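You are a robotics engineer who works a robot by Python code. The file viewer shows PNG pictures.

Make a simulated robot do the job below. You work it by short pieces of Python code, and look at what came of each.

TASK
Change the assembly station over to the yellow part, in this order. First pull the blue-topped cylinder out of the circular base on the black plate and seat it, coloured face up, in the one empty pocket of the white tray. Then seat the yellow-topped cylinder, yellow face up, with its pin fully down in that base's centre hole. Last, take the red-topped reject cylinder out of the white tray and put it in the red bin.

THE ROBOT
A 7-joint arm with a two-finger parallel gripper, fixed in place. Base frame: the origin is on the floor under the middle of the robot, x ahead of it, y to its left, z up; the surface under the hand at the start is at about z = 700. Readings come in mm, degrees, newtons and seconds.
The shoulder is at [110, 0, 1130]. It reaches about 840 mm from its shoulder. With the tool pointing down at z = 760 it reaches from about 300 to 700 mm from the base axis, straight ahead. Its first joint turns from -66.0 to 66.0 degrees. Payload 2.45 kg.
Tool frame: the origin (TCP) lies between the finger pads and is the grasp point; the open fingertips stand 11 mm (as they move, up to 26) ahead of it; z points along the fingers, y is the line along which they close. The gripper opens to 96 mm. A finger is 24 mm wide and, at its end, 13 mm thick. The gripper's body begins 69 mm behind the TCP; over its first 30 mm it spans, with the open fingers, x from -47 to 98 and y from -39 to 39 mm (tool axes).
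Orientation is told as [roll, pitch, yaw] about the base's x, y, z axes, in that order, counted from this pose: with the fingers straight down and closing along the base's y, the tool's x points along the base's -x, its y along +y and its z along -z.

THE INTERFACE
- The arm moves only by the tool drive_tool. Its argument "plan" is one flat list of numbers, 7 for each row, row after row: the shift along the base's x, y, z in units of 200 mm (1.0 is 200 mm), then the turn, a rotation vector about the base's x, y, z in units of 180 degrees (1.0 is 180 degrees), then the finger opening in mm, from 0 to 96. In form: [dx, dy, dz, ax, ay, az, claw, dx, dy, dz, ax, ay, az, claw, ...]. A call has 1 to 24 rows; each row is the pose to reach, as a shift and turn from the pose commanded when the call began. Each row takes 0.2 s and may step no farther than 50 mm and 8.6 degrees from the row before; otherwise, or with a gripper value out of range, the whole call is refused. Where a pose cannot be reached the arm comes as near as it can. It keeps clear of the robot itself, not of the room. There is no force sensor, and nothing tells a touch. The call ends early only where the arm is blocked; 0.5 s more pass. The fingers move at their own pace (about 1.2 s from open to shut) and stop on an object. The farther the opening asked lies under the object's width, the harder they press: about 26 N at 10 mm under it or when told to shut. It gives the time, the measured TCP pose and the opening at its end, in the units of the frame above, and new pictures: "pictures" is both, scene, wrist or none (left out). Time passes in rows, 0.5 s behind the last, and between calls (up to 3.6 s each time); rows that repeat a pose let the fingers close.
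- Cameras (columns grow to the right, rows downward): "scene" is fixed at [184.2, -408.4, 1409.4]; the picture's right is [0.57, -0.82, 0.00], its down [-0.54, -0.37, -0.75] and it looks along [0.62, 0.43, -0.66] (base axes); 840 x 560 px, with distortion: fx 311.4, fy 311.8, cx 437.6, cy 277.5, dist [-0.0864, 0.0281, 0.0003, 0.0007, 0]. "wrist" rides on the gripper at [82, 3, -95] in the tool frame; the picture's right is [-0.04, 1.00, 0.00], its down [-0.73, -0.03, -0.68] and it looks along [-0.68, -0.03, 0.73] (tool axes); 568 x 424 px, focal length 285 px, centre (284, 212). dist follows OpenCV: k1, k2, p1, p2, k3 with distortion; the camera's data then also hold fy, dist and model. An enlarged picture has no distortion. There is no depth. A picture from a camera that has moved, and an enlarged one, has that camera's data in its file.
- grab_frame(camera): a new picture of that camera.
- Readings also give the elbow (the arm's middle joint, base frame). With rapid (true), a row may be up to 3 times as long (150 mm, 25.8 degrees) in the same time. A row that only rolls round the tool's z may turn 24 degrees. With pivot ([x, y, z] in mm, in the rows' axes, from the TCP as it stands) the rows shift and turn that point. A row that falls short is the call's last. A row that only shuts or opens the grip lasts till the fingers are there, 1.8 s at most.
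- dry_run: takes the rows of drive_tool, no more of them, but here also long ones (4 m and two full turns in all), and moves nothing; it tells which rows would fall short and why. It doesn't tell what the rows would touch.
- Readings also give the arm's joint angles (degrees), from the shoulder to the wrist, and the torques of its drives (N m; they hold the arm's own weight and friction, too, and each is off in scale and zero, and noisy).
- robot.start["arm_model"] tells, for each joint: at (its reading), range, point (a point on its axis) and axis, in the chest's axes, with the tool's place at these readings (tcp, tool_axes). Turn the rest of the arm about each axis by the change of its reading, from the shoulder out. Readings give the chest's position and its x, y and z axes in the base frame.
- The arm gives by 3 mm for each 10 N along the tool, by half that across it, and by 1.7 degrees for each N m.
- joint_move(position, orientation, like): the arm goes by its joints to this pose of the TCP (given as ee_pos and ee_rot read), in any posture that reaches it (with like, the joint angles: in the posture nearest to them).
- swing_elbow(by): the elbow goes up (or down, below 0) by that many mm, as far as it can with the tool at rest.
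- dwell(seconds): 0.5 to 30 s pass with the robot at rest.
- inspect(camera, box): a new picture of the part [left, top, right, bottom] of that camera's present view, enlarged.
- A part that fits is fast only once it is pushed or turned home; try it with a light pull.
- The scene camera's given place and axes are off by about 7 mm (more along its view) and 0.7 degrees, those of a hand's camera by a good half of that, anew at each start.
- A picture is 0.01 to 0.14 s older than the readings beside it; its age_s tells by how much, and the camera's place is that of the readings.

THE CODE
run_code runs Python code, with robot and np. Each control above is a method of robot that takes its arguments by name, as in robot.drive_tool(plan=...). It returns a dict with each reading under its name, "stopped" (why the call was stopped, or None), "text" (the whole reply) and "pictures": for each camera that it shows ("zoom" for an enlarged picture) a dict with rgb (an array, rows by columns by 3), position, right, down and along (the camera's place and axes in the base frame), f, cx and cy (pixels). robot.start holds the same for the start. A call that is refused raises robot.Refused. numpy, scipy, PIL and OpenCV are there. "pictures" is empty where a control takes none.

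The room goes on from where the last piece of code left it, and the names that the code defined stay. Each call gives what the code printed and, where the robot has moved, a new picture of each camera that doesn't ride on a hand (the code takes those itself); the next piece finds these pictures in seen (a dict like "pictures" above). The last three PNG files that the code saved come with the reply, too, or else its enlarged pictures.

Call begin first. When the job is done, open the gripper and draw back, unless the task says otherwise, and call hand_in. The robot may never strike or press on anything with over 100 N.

Request:
begin()

```text
The code runs in /workdir/runs/start0.
time: 0.0
ee_pos: [401.4, 46.3, 1306.4]
ee_rot: [0.0, 0.0, 0.1]
gripper_width: 96.3
joint angles: [-8.5, -4.1, 0.5, 85.8, 0.0, 98.3, 9.1]
joint torques: [0.16, -5.26, -0.13, -5.78, 0.01, 0.01, 0.0]
elbow: [114.8, 1.8, 1457.4]
chest position: [110.5, 0.2, 1129.1]
chest axes: [[1.0, -0.0002, 0.0], [0.0002, 1.0, 0.0], [0.0, 0.0, 1.0]]
at 0 s; pictures: scene
```

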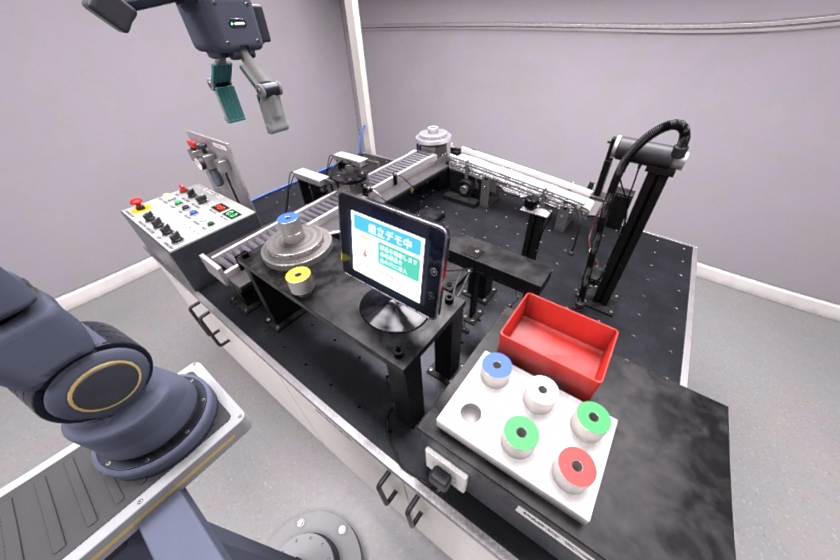

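```python
import numpy as np, json
from PIL import Image
print({k:(v if k!='pictures' else list(v)) for k,v in robot.start.items()})
r=robot.grab_frame(camera='wrist')
p=r['pictures']['wrist']; print({k:v for k,v in p.items() if k!='rgb'})
Image.fromarray(p['rgb']).save('w.png')
r=robot.inspect(camera='scene',box=[230,180,370,310]); Image.fromarray(r['pictures']['zoom']['rgb']).save('z1.png')
print({k:v for k,v in r['pictures']['zoom'].items() if k!='rgb'})
r=robot.inspect(camera='scene',box=[410,280,650,540]); Image.fromarray(r['pictures']['zoom']['rgb']).save('z2.png')
```

```text
{'stopped': None, 'text': 'time: 0.0\nee_pos: [401.4, 46.3, 1306.4]\nee_rot: [0.0, 0.0, 0.1]\ngripper_width: 96.3\njoint angles: [-8.5, -4.1, 0.5, 85.8, 0.0, 98.3, 9.1]\njoint torques: [0.16, -5.26, -0.13, -5.78, 0.01, 0.01, 0.0]\nelbow: [114.8, 1.8, 1457.4]\nchest position: [110.5, 0.2, 1129.1]\nchest axes: [[1.0, -0.0002, 0.0], [0.0002, 1.0, 0.0], [0.0, 0.0, 1.0]]', 'time': 0.0, 'ee_pos': [401.4, 46.3, 1306.4], 'ee_rot': [0.0, 0.0, 0.1], 'gripper_width': 96.3, 'joint angles': [-8.5, -4.1, 0.5, 85.8, 0.0, 98.3, 9.1], 'joint torques': [0.16, -5.26, -0.13, -5.78, 0.01, 0.01, 0.0], 'elbow': [114.8, 1.8, 1457.4], 'chest position': [110.5, 0.2, 1129.1], 'chest axes': [[1.0, -0.0002, 0.0], [0.0002, 1.0, 0.0], [0.0, 0.0, 1.0]], 'pictures': ['scene', 'wrist'], 'arm_model': {'at': [-8.55, -4.12, 0.52, 85.78, 0.03, 98.34, 9.09], 'range': [[-64.0, 64.0], [-84.0, 118.0], [-147.0, 147.0], [2.0, 147.0], [-164.0, 164.0], [-115.0, 115.0], [-172.0, 172.0]], 'point': [[0.0, 0.0, -116.0], [0.0, 0.0, 0.0], [-6.9, -1.0, 96.5], [4.5, 0.9, 323.6], [93.5, 15.2, 364.9], [291.3, 46.7, 394.2], [291.3, 46.7, 329.2]], 'axis': [[0.0, 0.0, -1.0], [-0.1486, 0.9889, 0.0], [-0.071, -0.0107, 0.9974], [-0.1576, 0.9875, -0.0007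], [0.9771, 0.156, 0.145], [-0.1577, 0.9875, -0.0001], [0.0, -0.0001, -1.0]], 'slides': [False, False, False, False, False, False, False], 'tcp': [291.3, 46.7, 177.6], 'tool_axes': [[-1.0, 0.0003, 0.0], [0.0003, 1.0, -0.0001], [0.0, -0.0001, -1.0]]}}
{'position': array([ 319.4,   50.1, 1402.1]), 'right': array([ 3.980e-02,  9.992e-01, -5.000e-04]), 'down': array([ 0.7336, -0.029 ,  0.679 ]), 'along': array([ 0.6784, -0.0274, -0.7342]), 'f': 284.6, 'cx': 284.0, 'cy': 212.0, 'age_s': 0.023}
{'position': array([ 184.2, -408.4, 1409.4]), 'right': array([ 0.5707, -0.8212,  0.    ]), 'down': array([-0.5389, -0.3746, -0.7545]), 'along': array([ 0.6195,  0.4306, -0.6563]), 'f': 1297.8, 'cx': 1013.8, 'cy': 424.1, 'age_s': 0.023}
at 0 s; pictures: w.png, z1.png, z2.png
```

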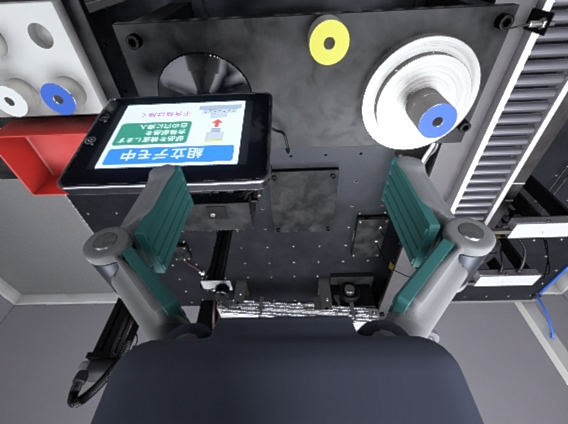

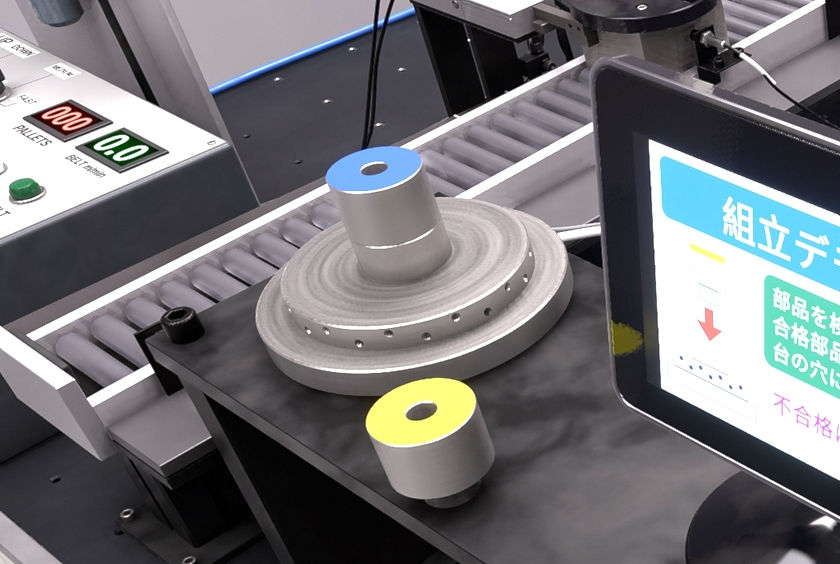

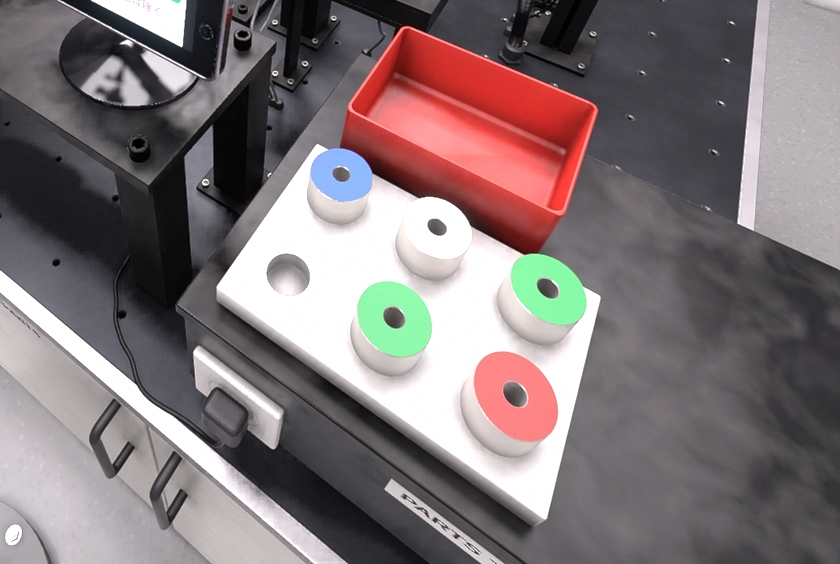

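```python
import cv2
from scipy.spatial.transform import Rotation as Rot
def ray(p,u,v):
    if 'dist' in p and p['dist'] is not None:
        K=np.array([[p['f'],0,p['cx']],[0,p.get('fy',p['f']),p['cy']],[0,0,1.]])
        x,y=cv2.undistortPoints(np.array([[[u,v]]],float),K,np.array(p['dist'],float))[0,0]
    else:
        x=(u-p['cx'])/p['f'];y=(v-p['cy'])/p['f']
    d=np.array(p['along'])+x*np.array(p['right'])+y*np.array(p['down'])
    return np.array(p['position'],float),d/np.linalg.norm(d)
def tri(rays):
    A=np.zeros((3,3));b=np.zeros(3)
    for o,d in rays:
        M=np.eye(3)-np.outer(d,d);A+=M;b+=M@o
    x=np.linalg.solve(A,b)
    return x,[round(float(np.linalg.norm((np.eye(3)-np.outer(d,d))@(x-o))),1) for o,d in rays]
def onz(p,u,v,z):
    o,d=ray(p,u,v);return o+d*(z-o[2])/d[2]
def proj(p,X):
    X=np.array(X,float)-p['position']
    z=X@p['along'];x=X@p['right']/z;y=X@p['down']/z
    if 'dist' in p:
        k1,k2,p1,p2,k3=p['dist'];r2=x*x+y*y;s=1+k1*r2+k2*r2*r2+k3*r2**3
        x,y=x*s+2*p1*x*y+p2*(r2+2*x*x),y*s+p1*(r2+2*y*y)+2*p2*x*y
    return np.stack([p['cx']+p['f']*x,p['cy']+p.get('fy',p['f'])*y],-1)
S=robot.start['pictures']['scene'];W0=robot.start['pictures']['wrist']
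print({k:v for k,v in S.items() if k!='rgb'})
np.set_printoptions(precision=1,suppress=True)
for n,s,w in [('blue',(288.5,217.5),(437,120)),('yellow',(298,274),(329.5,42)),('trayblue',(497,365),(58,98)),('white',(541,388),(10,100)),('pocket',(470,412),(40,34)),('bolt',(245,254),(505,20)),('bolt2',(398,351),(133,41))]:
    print(n,tri([ray(S,*s),ray(W0,*w)]))
```

```text
{'position': array([ 184.2, -408.4, 1409.4]), 'right': array([ 0.5707, -0.8212,  0.    ]), 'down': array([-0.5389, -0.3746, -0.7545]), 'along': array([ 0.6195,  0.4306, -0.6563]), 'f': 311.4, 'cx': 437.6, 'cy': 277.5, 'fy': 311.8, 'dist': array([-0.0864,  0.0281,  0.0003,  0.0007,  0.    ]), 'model': 'radial', 'age_s': 0.023}
blue (array([ 499.4,  244.7, 1043.1]), [5.6, 5.6])
yellow (array([ 409.9,  101.6, 1001.8]), [4.0, 4.0])
trayblue (array([ 484.2, -319.2,  947.5]), [5.3, 5.3])
white (array([ 484.6, -398.3,  947.8]), [5.8, 5.8])
pocket (array([ 401.9, -317.2,  914. ]), [4.6, 4.6])
bolt (array([403. , 333.2, 960.4]), [4.4, 4.4])
bolt2 (array([ 408.4, -163.9,  953.3]), [4.1, 4.1])
at 0 s; pictures: none, as the robot has not moved
```

```python
for n,s,w in [('mon TL',(340,194),(268,186)),('mon TR',(447,232),(60,186)),('mon BL',(343,270),(270,95)),('mon BR',(436,318),(115,99)),('bin near-left top',(501,333),(100,117))]:
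    print(n,tri([ray(S,*s),ray(W0,*w)]))
print(onz(S,577,467,947),onz(S,520,434,947),onz(S,593,417,947))
for z in (950,970):
  print([onz(S,*q,z) for q in [(501,333),(526,293),(619,331),(602,382)]])
R0=np.diag([-1.,1,-1])
cmd={'p':np.array([401.4,46.3,1306.4]),'R':Rot.from_euler('xyz',[0,0,0.1],degrees=True),'g':96}
last={}
def show(r):
    print('t',r['time'],'pos',r['ee_pos'],'rot',r['ee_rot'],'w',r['gripper_width'],'stopped',r['stopped'])
def rows_to(p=None,rpy=None,g=None,step=30,astep=6,hold=0):
    p=cmd['p'] if p is None else np.array(p,float)
    R=cmd['R'] if rpy is None else Rot.from_euler('xyz',rpy,degrees=True)
    g=cmd['g'] if g is None else g
    d=p-cmd['p'];rv=(R*cmd['R'].inv()).as_rotvec(degrees=True)
    n=int(max(1,np.ceil(np.linalg.norm(d)/step),np.ceil(np.linalg.norm(rv)/astep)))
    return p,R,g,d,rv,n
def move(p=None,rpy=None,g=None,step=30,astep=6,hold=0,quiet=False):
    p,R,g,d,rv,n=rows_to(p,rpy,g,step,astep)
    i=0
    while i<n:
        m=min(24-hold,n-i)
        plan=[]
        for k in range(1,m+1): plan+=list(d*k/n/200)+list(rv*k/n/180)+[g]
        if i+m==n: plan+=plan[-7:]*hold
        r=robot.drive_tool(plan=[float(x) for x in plan])
        cmd['p']=cmd['p']+d*m/n;cmd['R']=Rot.from_rotvec(rv*m/n,degrees=True)*cmd['R'];cmd['g']=g
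        last.update(r);i+=m
        if r['stopped']:
            print('STOPPED',r['text']);raise RuntimeError('stopped')
    if not quiet: show(r)
    return r
def dry(p=None,rpy=None):
    p,R,g,d,rv,n=rows_to(p,rpy)
    r=robot.dry_run(plan=[float(x) for x in list(d/200)+list(rv/180)+[g]]);print(r['text'])
shots={}
def shot(name,save=True,scale=2):
    r=robot.grab_frame(camera='wrist');p=r['pictures']['wrist']
    p['ee_pos']=np.array(r.get('ee_pos',last.get('ee_pos')));p['ee_rot']=np.array(r.get('ee_rot',last.get('ee_rot')))
    shots[name]=p
    if save: Image.fromarray(p['rgb']).resize((568*scale,424*scale),Image.BICUBIC).save(name+'.png')
    return p
def zoom(cam,box,name,save=True):
    r=robot.inspect(camera=cam,box=[int(b) for b in box]);p=r['pictures']['zoom']
    p['ee_pos']=np.array(r.get('ee_pos',last.get('ee_pos')));p['ee_rot']=np.array(r.get('ee_rot',last.get('ee_rot')))
    shots[name]=p
    if save: Image.fromarray(p['rgb']).save(name+'.png')
    return p
for p in [(499,245,1025),(410,100,985),(402,-317,930),(402,-480,930),(590,-400,1050),(380,245,1200),(320,-320,1100)]:
    print(p);dry(p)
```

```text
mon TL (array([ 503.3,   25.6, 1162.5]), [0.5, 0.5])
mon TR (array([ 501.5, -200.7, 1160.8]), [5.3, 5.3])
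mon BL (array([ 467.5,   24.2, 1009.9]), [2.9, 2.9])
mon BR (array([ 472.6, -198.4,  999.5]), [7.3, 7.3])
bin near-left top (array([ 539.7, -287.5,  936.1]), [22.3, 22.3])
[ 406.  -485.9  947. ] [ 404.1 -401.8  947. ] [ 489.8 -485.1  947. ]
[array([ 555.7, -295. ,  950. ]), array([ 684.4, -291.1,  950. ]), array([ 688.4, -482.7,  950. ]), array([ 556.9, -481.3,  950. ])]
[array([ 539.5, -299.9,  970. ]), array([ 662.6, -296.2,  970. ]), array([ 666.4, -479.5,  970. ]), array([ 540.7, -478.1,  970. ])]
(499, 245, 1025)
every row is in reach
(410, 100, 985)
every row is in reach
(402, -317, 930)
every row is in reach
(402, -480, 930)
every row is in reach
(590, -400, 1050)
would fall short: row 1 (row 1: the arm is stretched; short by 24.0 mm and 0.0 degrees; no clear posture reaches the last pose from here; it does with the tool turned by [-30.0, 0.0, 0.0] degrees about the base axes)
(380, 245, 1200)
every row is in reach
(320, -320, 1100)
every row is in reach
at 0 s; pictures: scene
```

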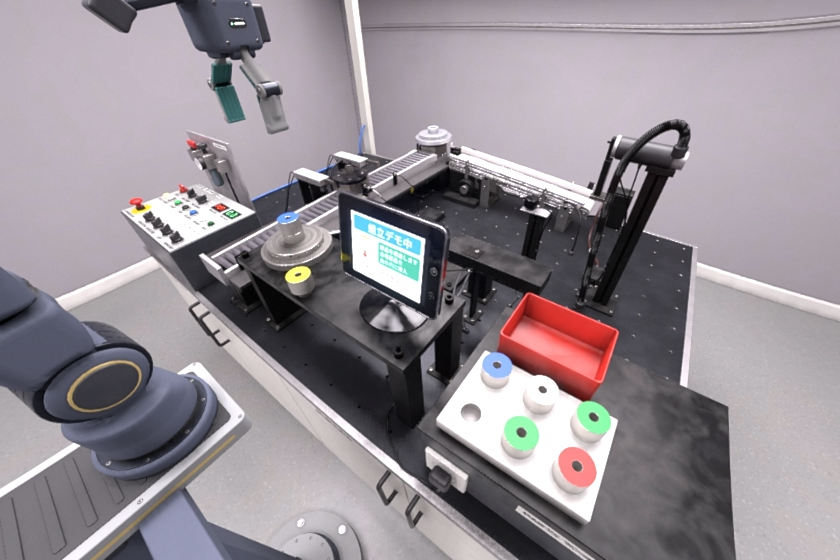

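```python
move((410,-330,1270),(0,0,0))
shot('t0')
move((400,-360,1100))
shot('t1')
print(last['text'])
```

```text
t 3.1 pos [410.4, -330.1, 1271.6] rot [0.1, 0.0, 0.1] w 96.3 stopped None
t 4.7 pos [397.6, -360.2, 1097.3] rot [0.0, 0.0, 0.1] w 96.3 stopped None
time: 4.7
ee_pos: [397.6, -360.2, 1097.3]
ee_rot: [0.0, 0.0, 0.1]
gripper_width: 96.3
joint angles: [33.9, 29.8, -25.5, 84.4, 13.3, 68.9, -61.3]
joint torques: [-0.2, -11.28, -1.11, -5.39, -0.11, -0.07, 0.04]
elbow: [255.2, -111.5, 1398.2]
joints allow a turn about the tool's z of: [260.0, -120.0]
chest position: [110.5, 0.2, 1129.1]
chest axes: [[1.0, 0.0, 0.0], [0.0, 1.0, 0.0], [0.0, 0.0, 1.0]]
at 5 s; pictures: scene, t0.png, t1.png
```

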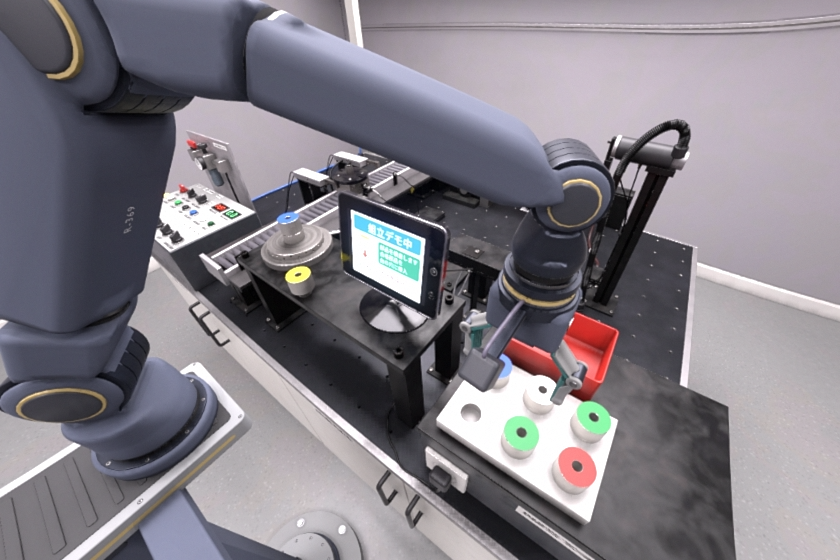

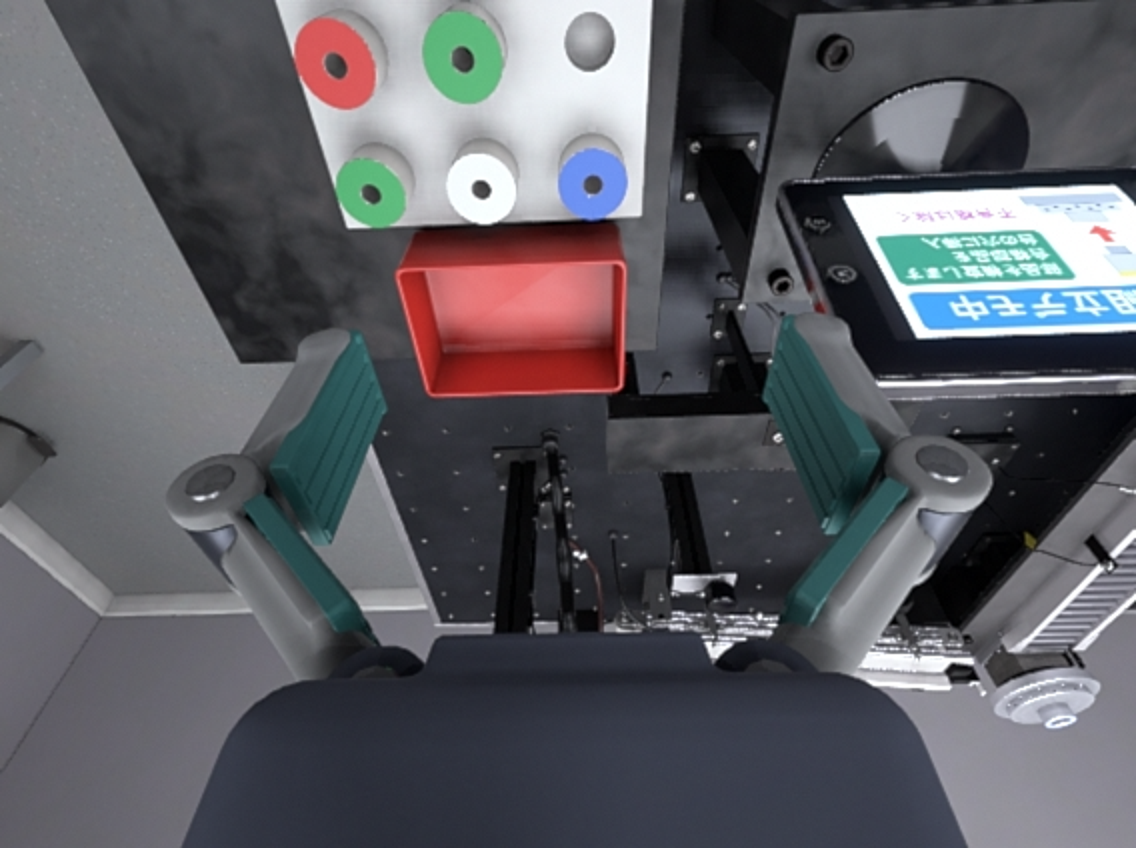

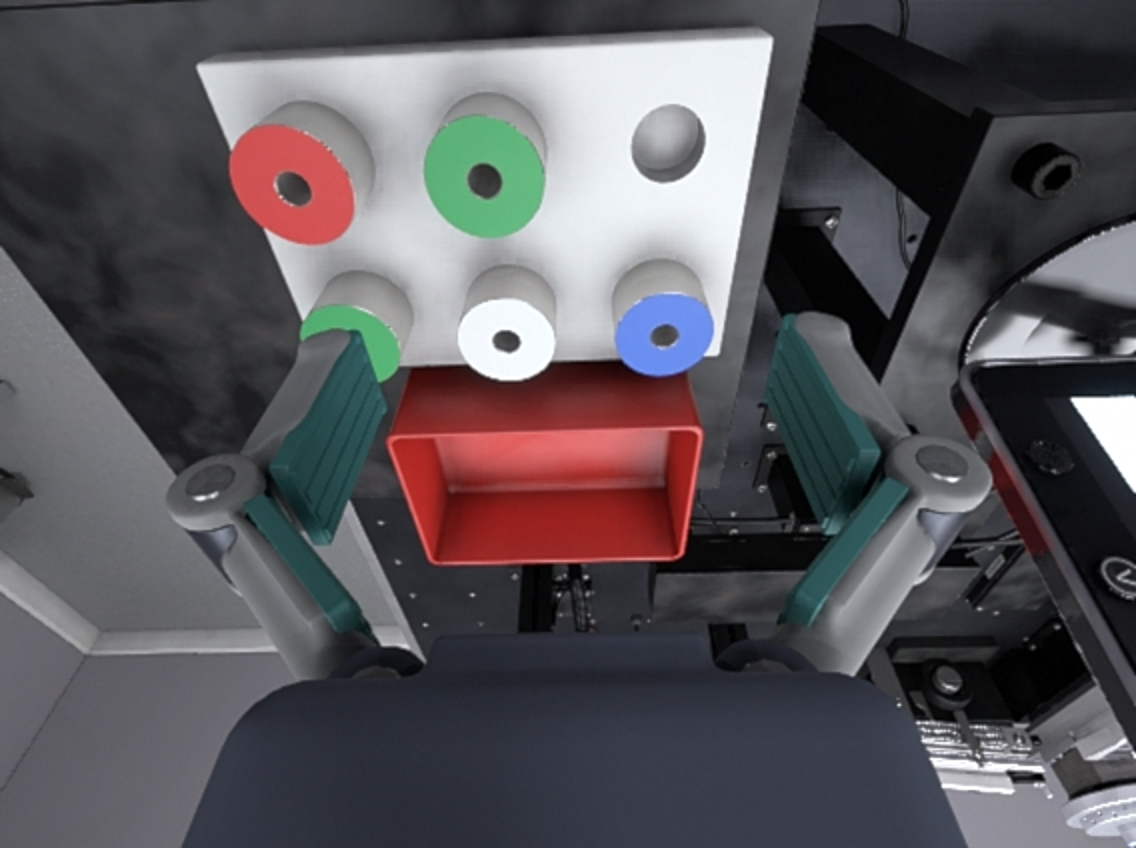

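```python
def settle(s=0.6,quiet=False):
    r=robot.dwell(seconds=s);last.update(r)
    if not quiet: show(r)
    return r
settle(); shot('t1',save=False)
move((400,-420,1070),(0,0,-60));settle();shot('t2')
move((420,-400,1070),(0,0,60));settle();shot('t3')
move((360,-350,1020),(0,0,0));settle();shot('t4')
```

```text
t 5.3 pos [397.4, -360.6, 1098.9] rot [0.0, 0.0, 0.0] w 96.3 stopped None
t 7.8 pos [399.8, -420.0, 1071.3] rot [0.2, 0.0, -60.0] w 96.3 stopped None
t 8.4 pos [399.5, -419.8, 1071.6] rot [0.2, 0.1, -59.9] w 96.3 stopped None
t 12.7 pos [420.0, -400.1, 1071.0] rot [0.2, 0.2, 59.9] w 96.3 stopped None
t 13.3 pos [420.0, -400.0, 1071.0] rot [0.2, 0.1, 59.9] w 96.3 stopped None
t 15.8 pos [360.9, -348.4, 1021.3] rot [0.0, 0.0, -0.3] w 96.3 stopped None
t 16.4 pos [361.0, -348.7, 1021.5] rot [0.1, 0.0, -0.1] w 96.3 stopped None
at 16 s; pictures: scene, t2.png, t3.png, t4.png
```

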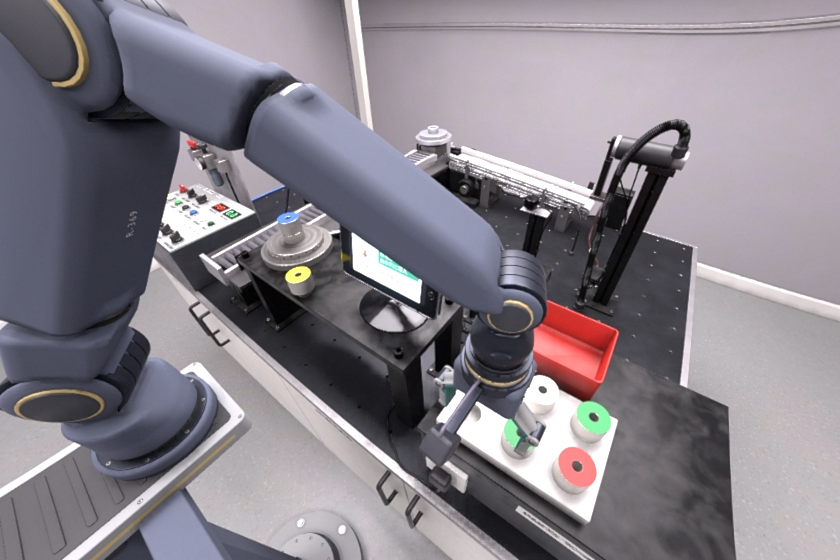

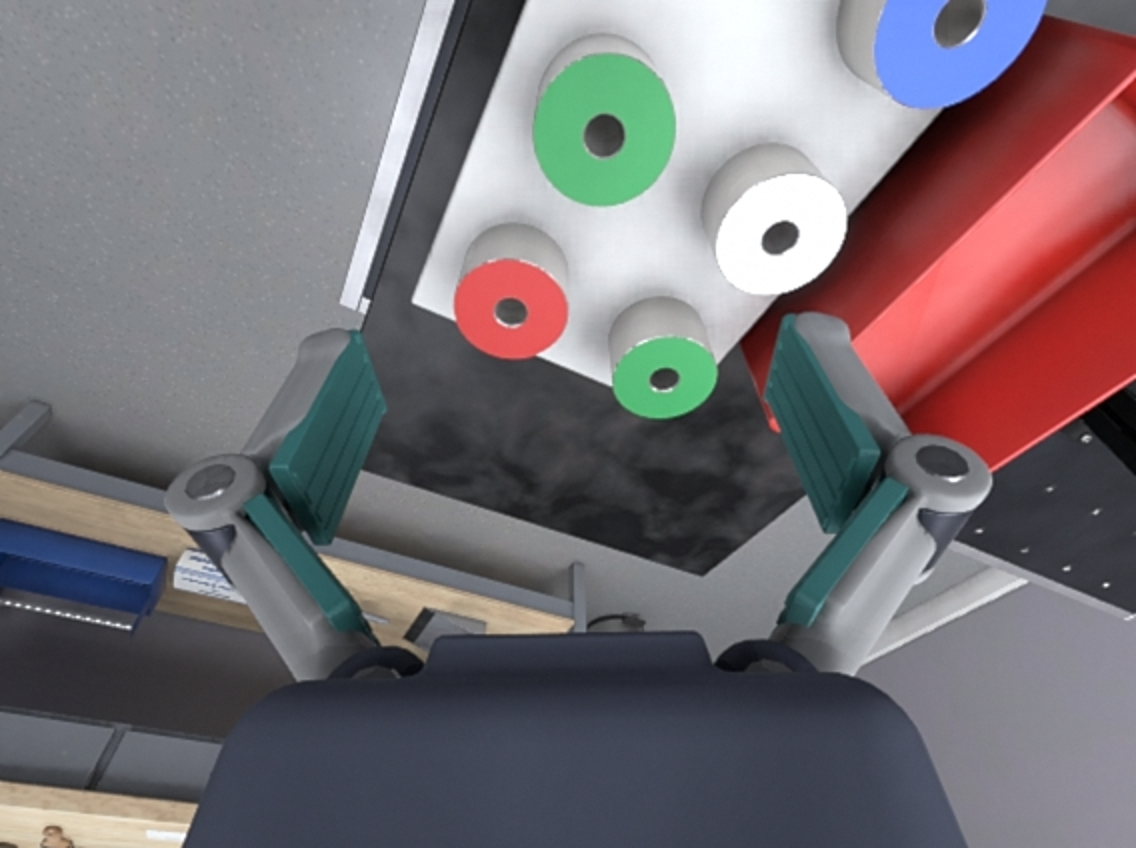

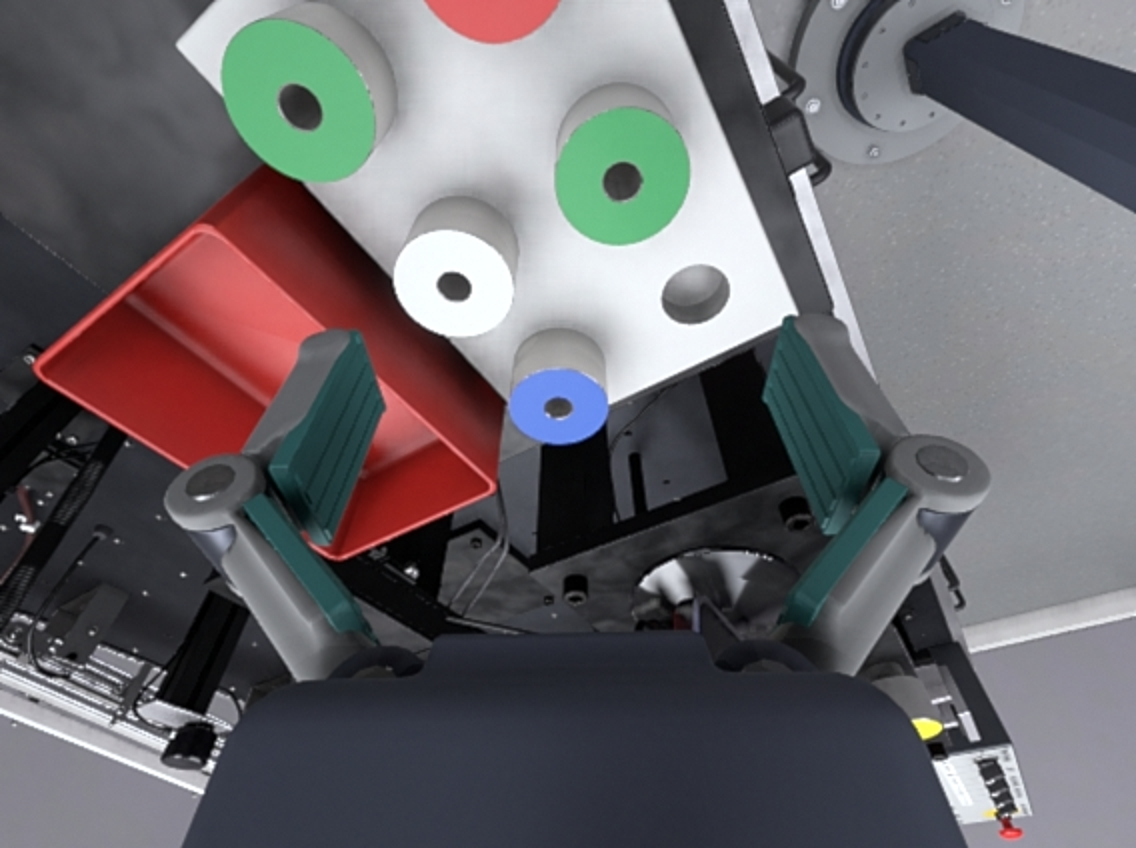

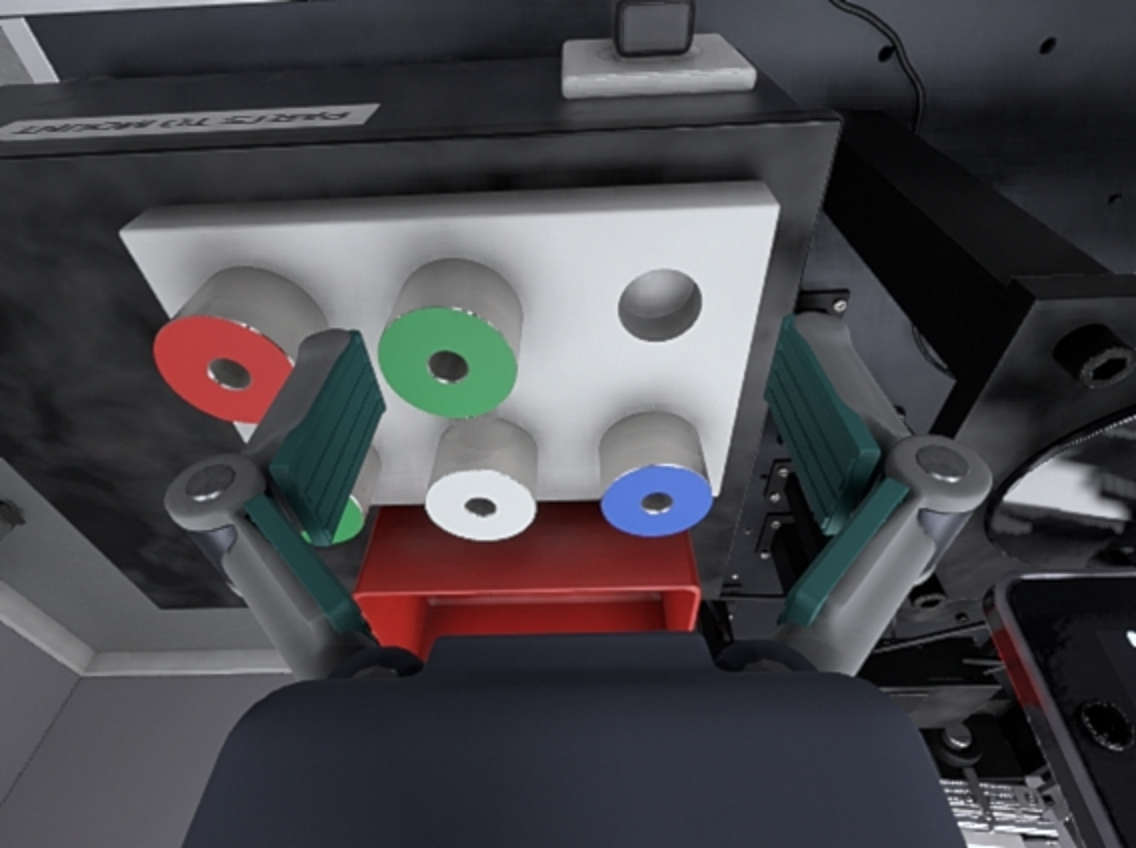

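```python
move((400,-345,1030),(0,0,40));settle();shot('t5')
move((390,-345,1050),(0,0,-35));settle();shot('t6')
move((402,-320,1000),(0,0,0));settle();shot('t7')
for k,p in shots.items():
    R=Rot.from_euler('xyz',p['ee_rot'],degrees=True).as_matrix()@R0
    print(k,R.T@(p['position']-p['ee_pos']),np.round(R.T@p['along'],4).tolist(),np.round(R.T@p['right'],4).tolist())
```

```text
t 18.1 pos [399.5, -344.1, 1030.6] rot [0.1, 0.2, 40.0] w 96.3 stopped None
t 18.7 pos [399.4, -344.2, 1030.5] rot [0.0, 0.2, 39.9] w 96.3 stopped None
t 21.7 pos [389.5, -344.6, 1051.3] rot [-0.2, 0.0, -35.1] w 96.3 stopped None
t 22.3 pos [389.4, -344.9, 1051.5] rot [-0.2, 0.0, -35.1] w 96.3 stopped None
t 23.9 pos [401.1, -319.6, 1001.4] rot [0.0, 0.1, -0.3] w 96.3 stopped None
t 24.5 pos [401.5, -320.1, 1001.5] rot [0.0, 0.1, -0.2] w 96.3 stopped None
t0 [ 82.4   4.5 -93. ] [-0.6776, -0.027, 0.7351] [-0.0422, 0.9991, -0.0022]
t1 [ 82.9   5.2 -93.8] [-0.6789, -0.0264, 0.7338] [-0.0396, 0.9992, -0.0006]
t2 [ 83.    4.1 -93.9] [-0.6789, -0.027, 0.7338] [-0.0403, 0.9993, -0.0004]
t3 [ 82.1   3.6 -95. ] [-0.6766, -0.0279, 0.7358] [-0.04, 0.9992, 0.001]
t4 [ 82.5   3.6 -93.9] [-0.6774, -0.0305, 0.735] [-0.0414, 0.9992, 0.0032]
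t5 [ 82.6   3.6 -93.8] [-0.6778, -0.0253, 0.7349] [-0.0395, 0.9992, -0.0018]
t6 [ 82.1   4.9 -92.5] [-0.6786, -0.026, 0.734] [-0.0377, 0.9992, 0.0006]
t7 [ 82.8   4.7 -93.3] [-0.6793, -0.029, 0.7333] [-0.0413, 0.9992, 0.0013]
at 24 s; pictures: scene, t5.png, t6.png, t7.png
```

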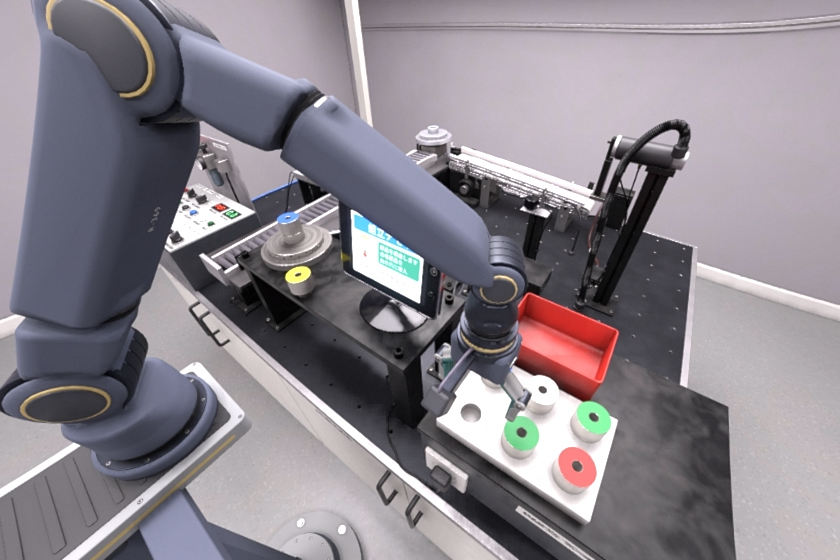

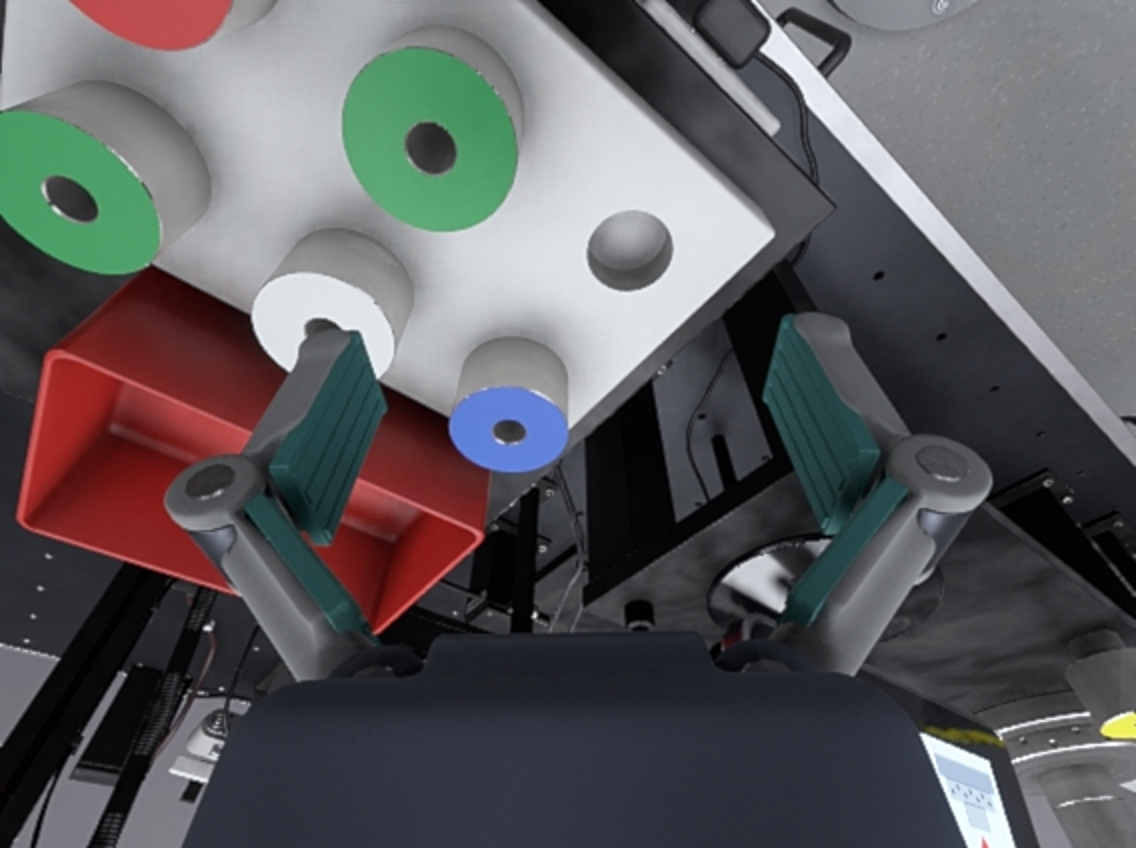

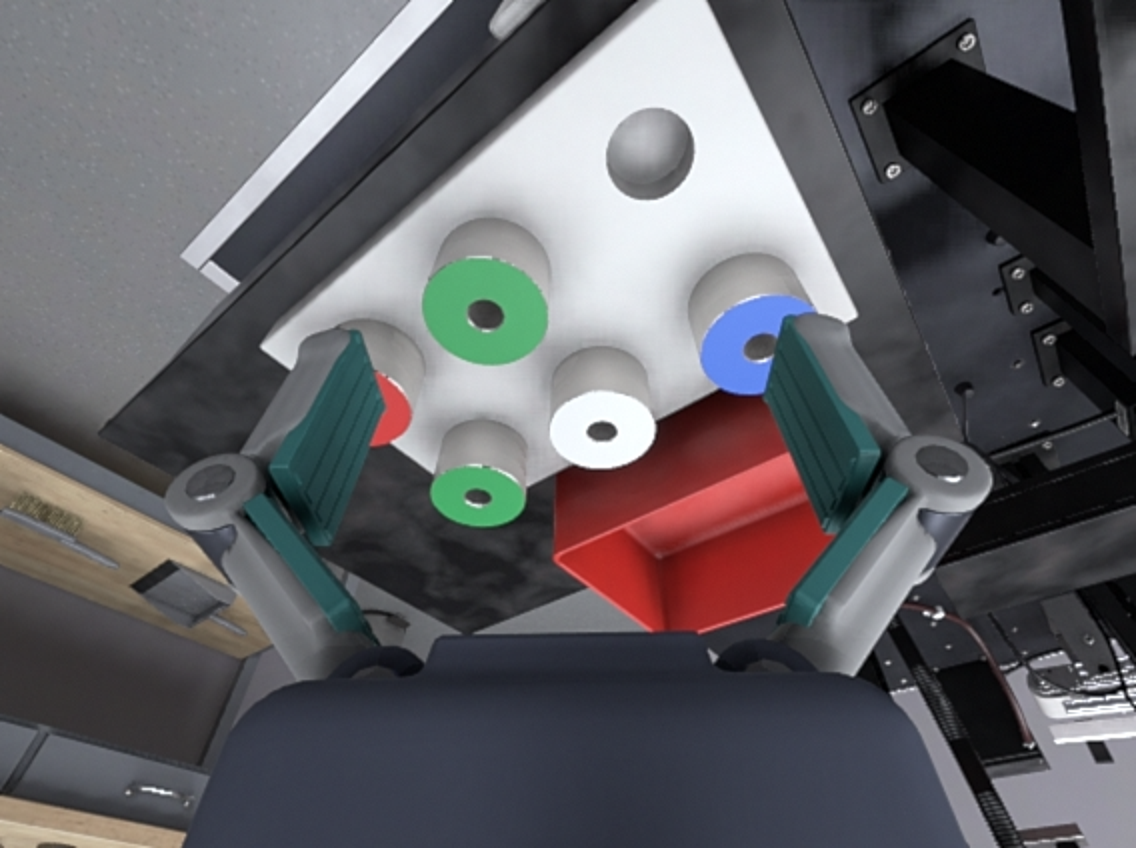

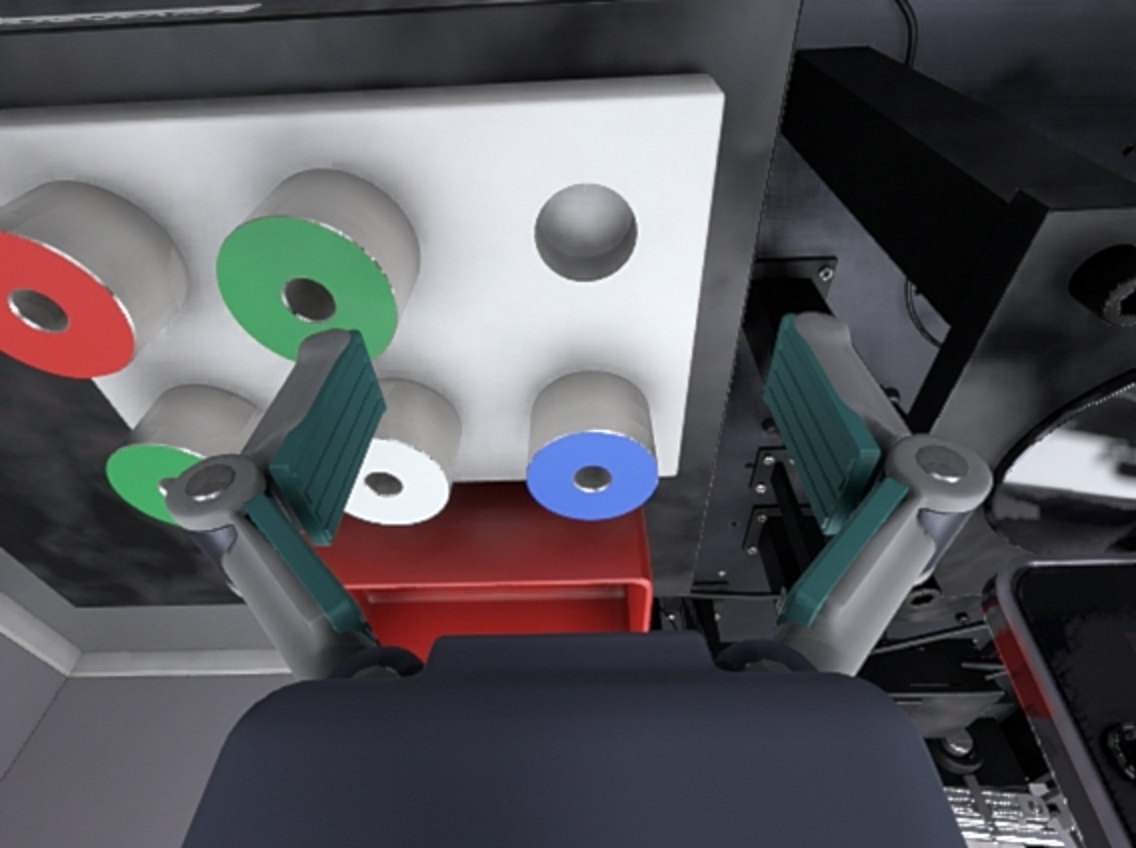

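```python
move((380,-320,1260));move((420,180,1260));move((440,190,1150));settle();shot('b0')
move((460,220,1130),(0,0,45));settle();shot('b1')
move((460,220,1140),(0,0,-50));settle();shot('b2')
```

```text
t 26.8 pos [380.7, -317.1, 1261.4] rot [0.0, 0.1, -0.3] w 96.3 stopped None
t 30.6 pos [419.2, 180.2, 1261.1] rot [-0.3, 0.0, -0.3] w 96.3 stopped None
t 32.0 pos [437.5, 190.4, 1153.1] rot [-0.1, 0.0, -0.2] w 96.3 stopped None
t 32.6 pos [437.5, 190.4, 1153.4] rot [-0.1, -0.1, -0.2] w 96.3 stopped None
t 34.6 pos [459.6, 219.9, 1130.4] rot [-0.2, 0.1, 44.8] w 96.3 stopped None
t 35.2 pos [460.0, 220.9, 1130.9] rot [-0.2, 0.1, 44.8] w 96.3 stopped None
t 38.7 pos [460.1, 221.1, 1141.8] rot [0.0, -0.1, -50.3] w 96.3 stopped None
t 39.3 pos [460.1, 221.1, 1141.9] rot [0.1, -0.1, -50.2] w 96.3 stopped None
at 39 s; pictures: scene, b0.png, b1.png, b2.png
```

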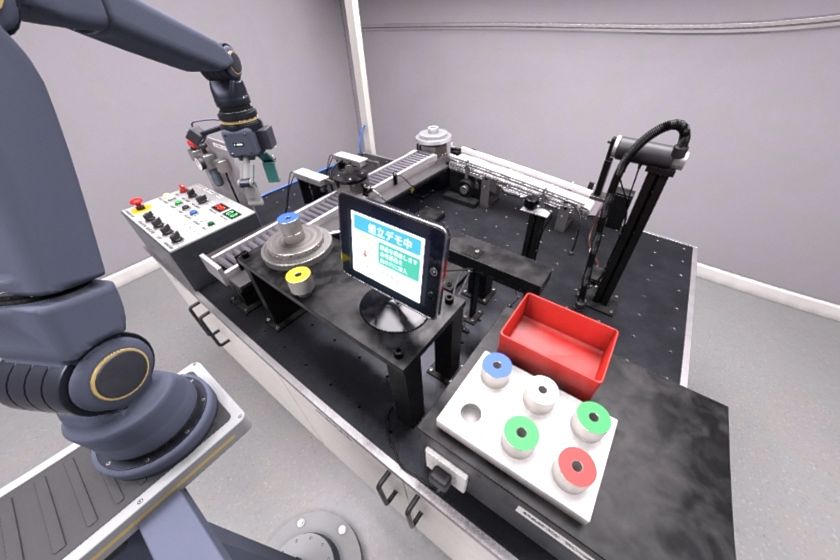

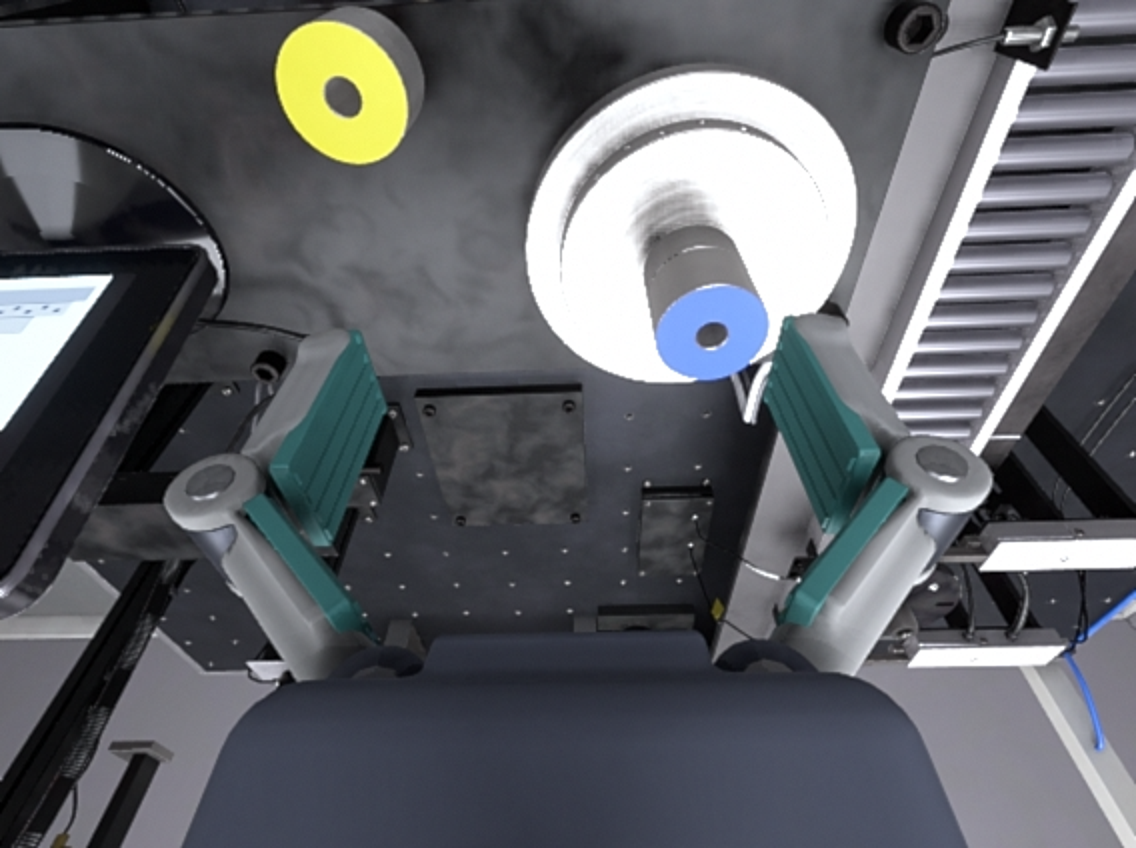

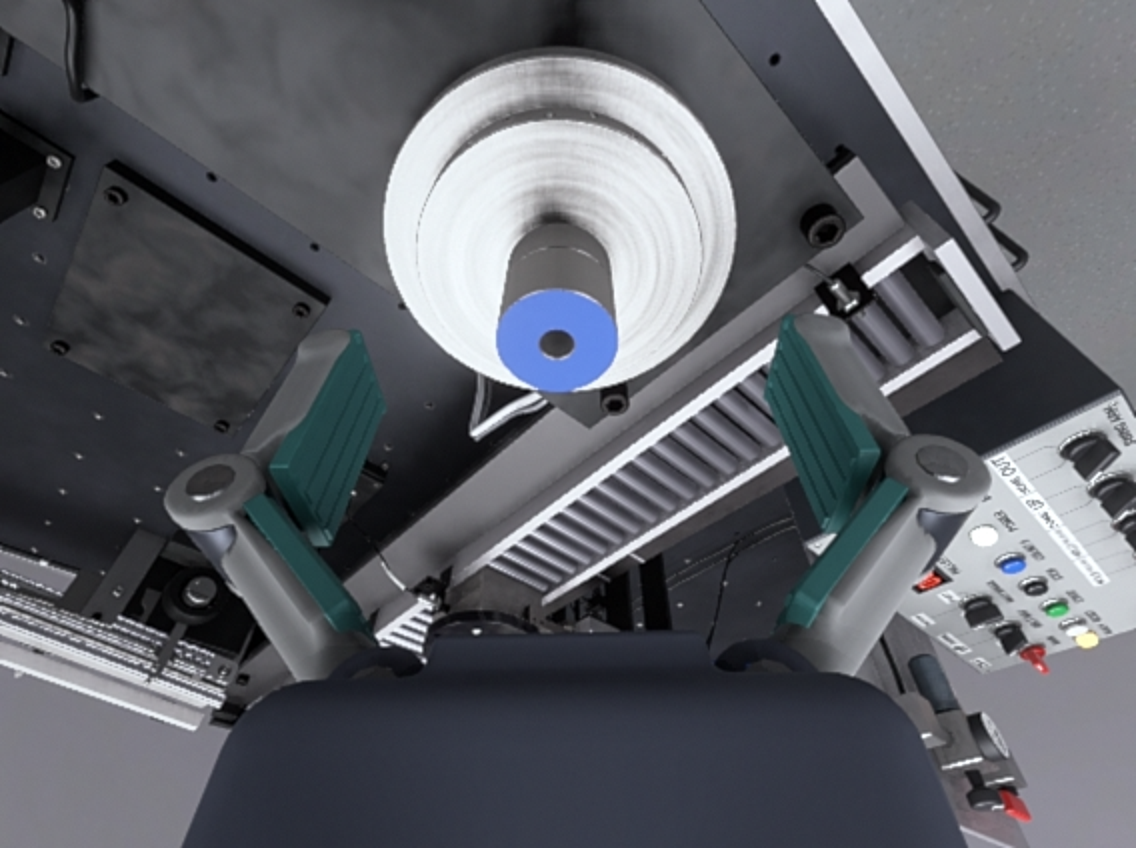

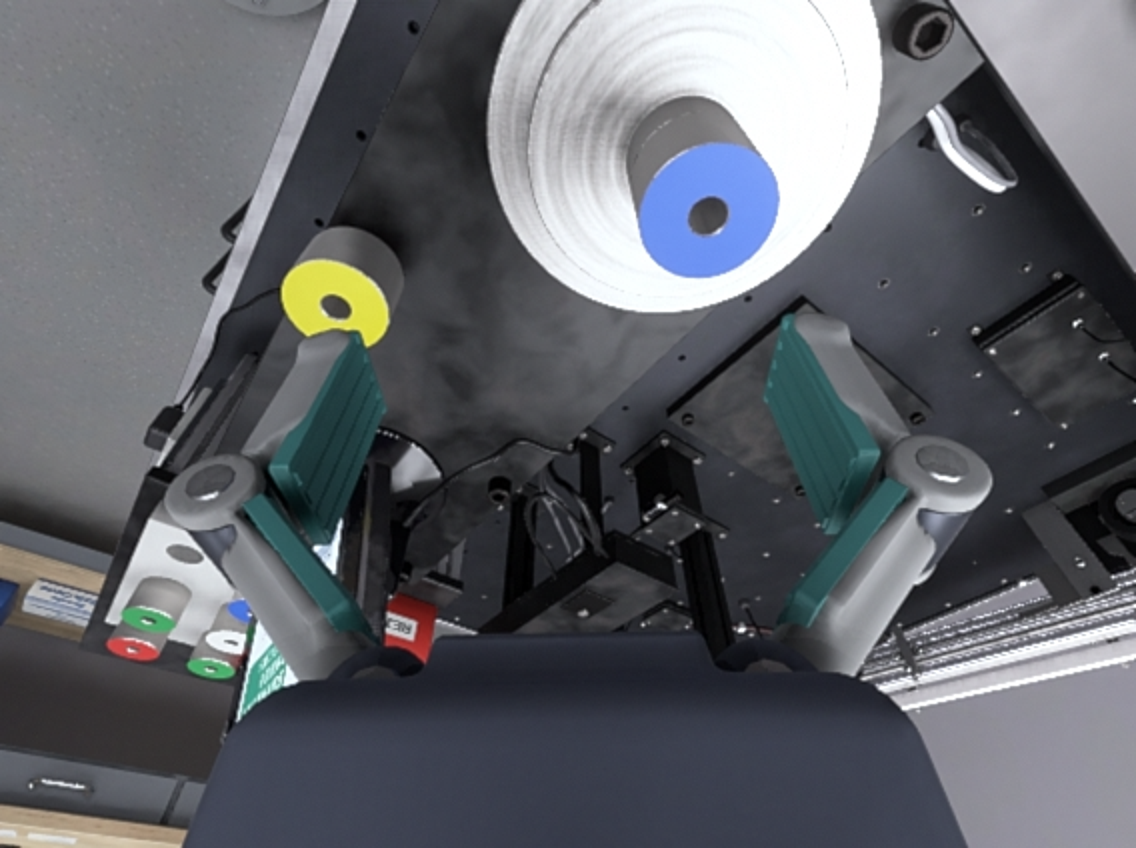

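```python
move((490,250,1110),(0,0,0));settle();shot('b3')
move((385,150,1110),(0,0,0));settle();shot('b4')
zoom('scene',[255,200,335,305],'z1')
```

```text
t 41.5 pos [489.9, 249.9, 1110.2] rot [-0.3, 0.2, -0.1] w 96.3 stopped None
t 42.1 pos [489.9, 249.9, 1110.3] rot [-0.2, 0.1, -0.2] w 96.3 stopped None
t 43.5 pos [385.2, 150.1, 1109.7] rot [0.0, 0.0, -0.3] w 96.3 stopped None
t 44.1 pos [385.0, 150.0, 1109.6] rot [-0.1, 0.1, -0.2] w 96.3 stopped None
at 44 s; pictures: scene, b3.png, b4.png, z1.png
```

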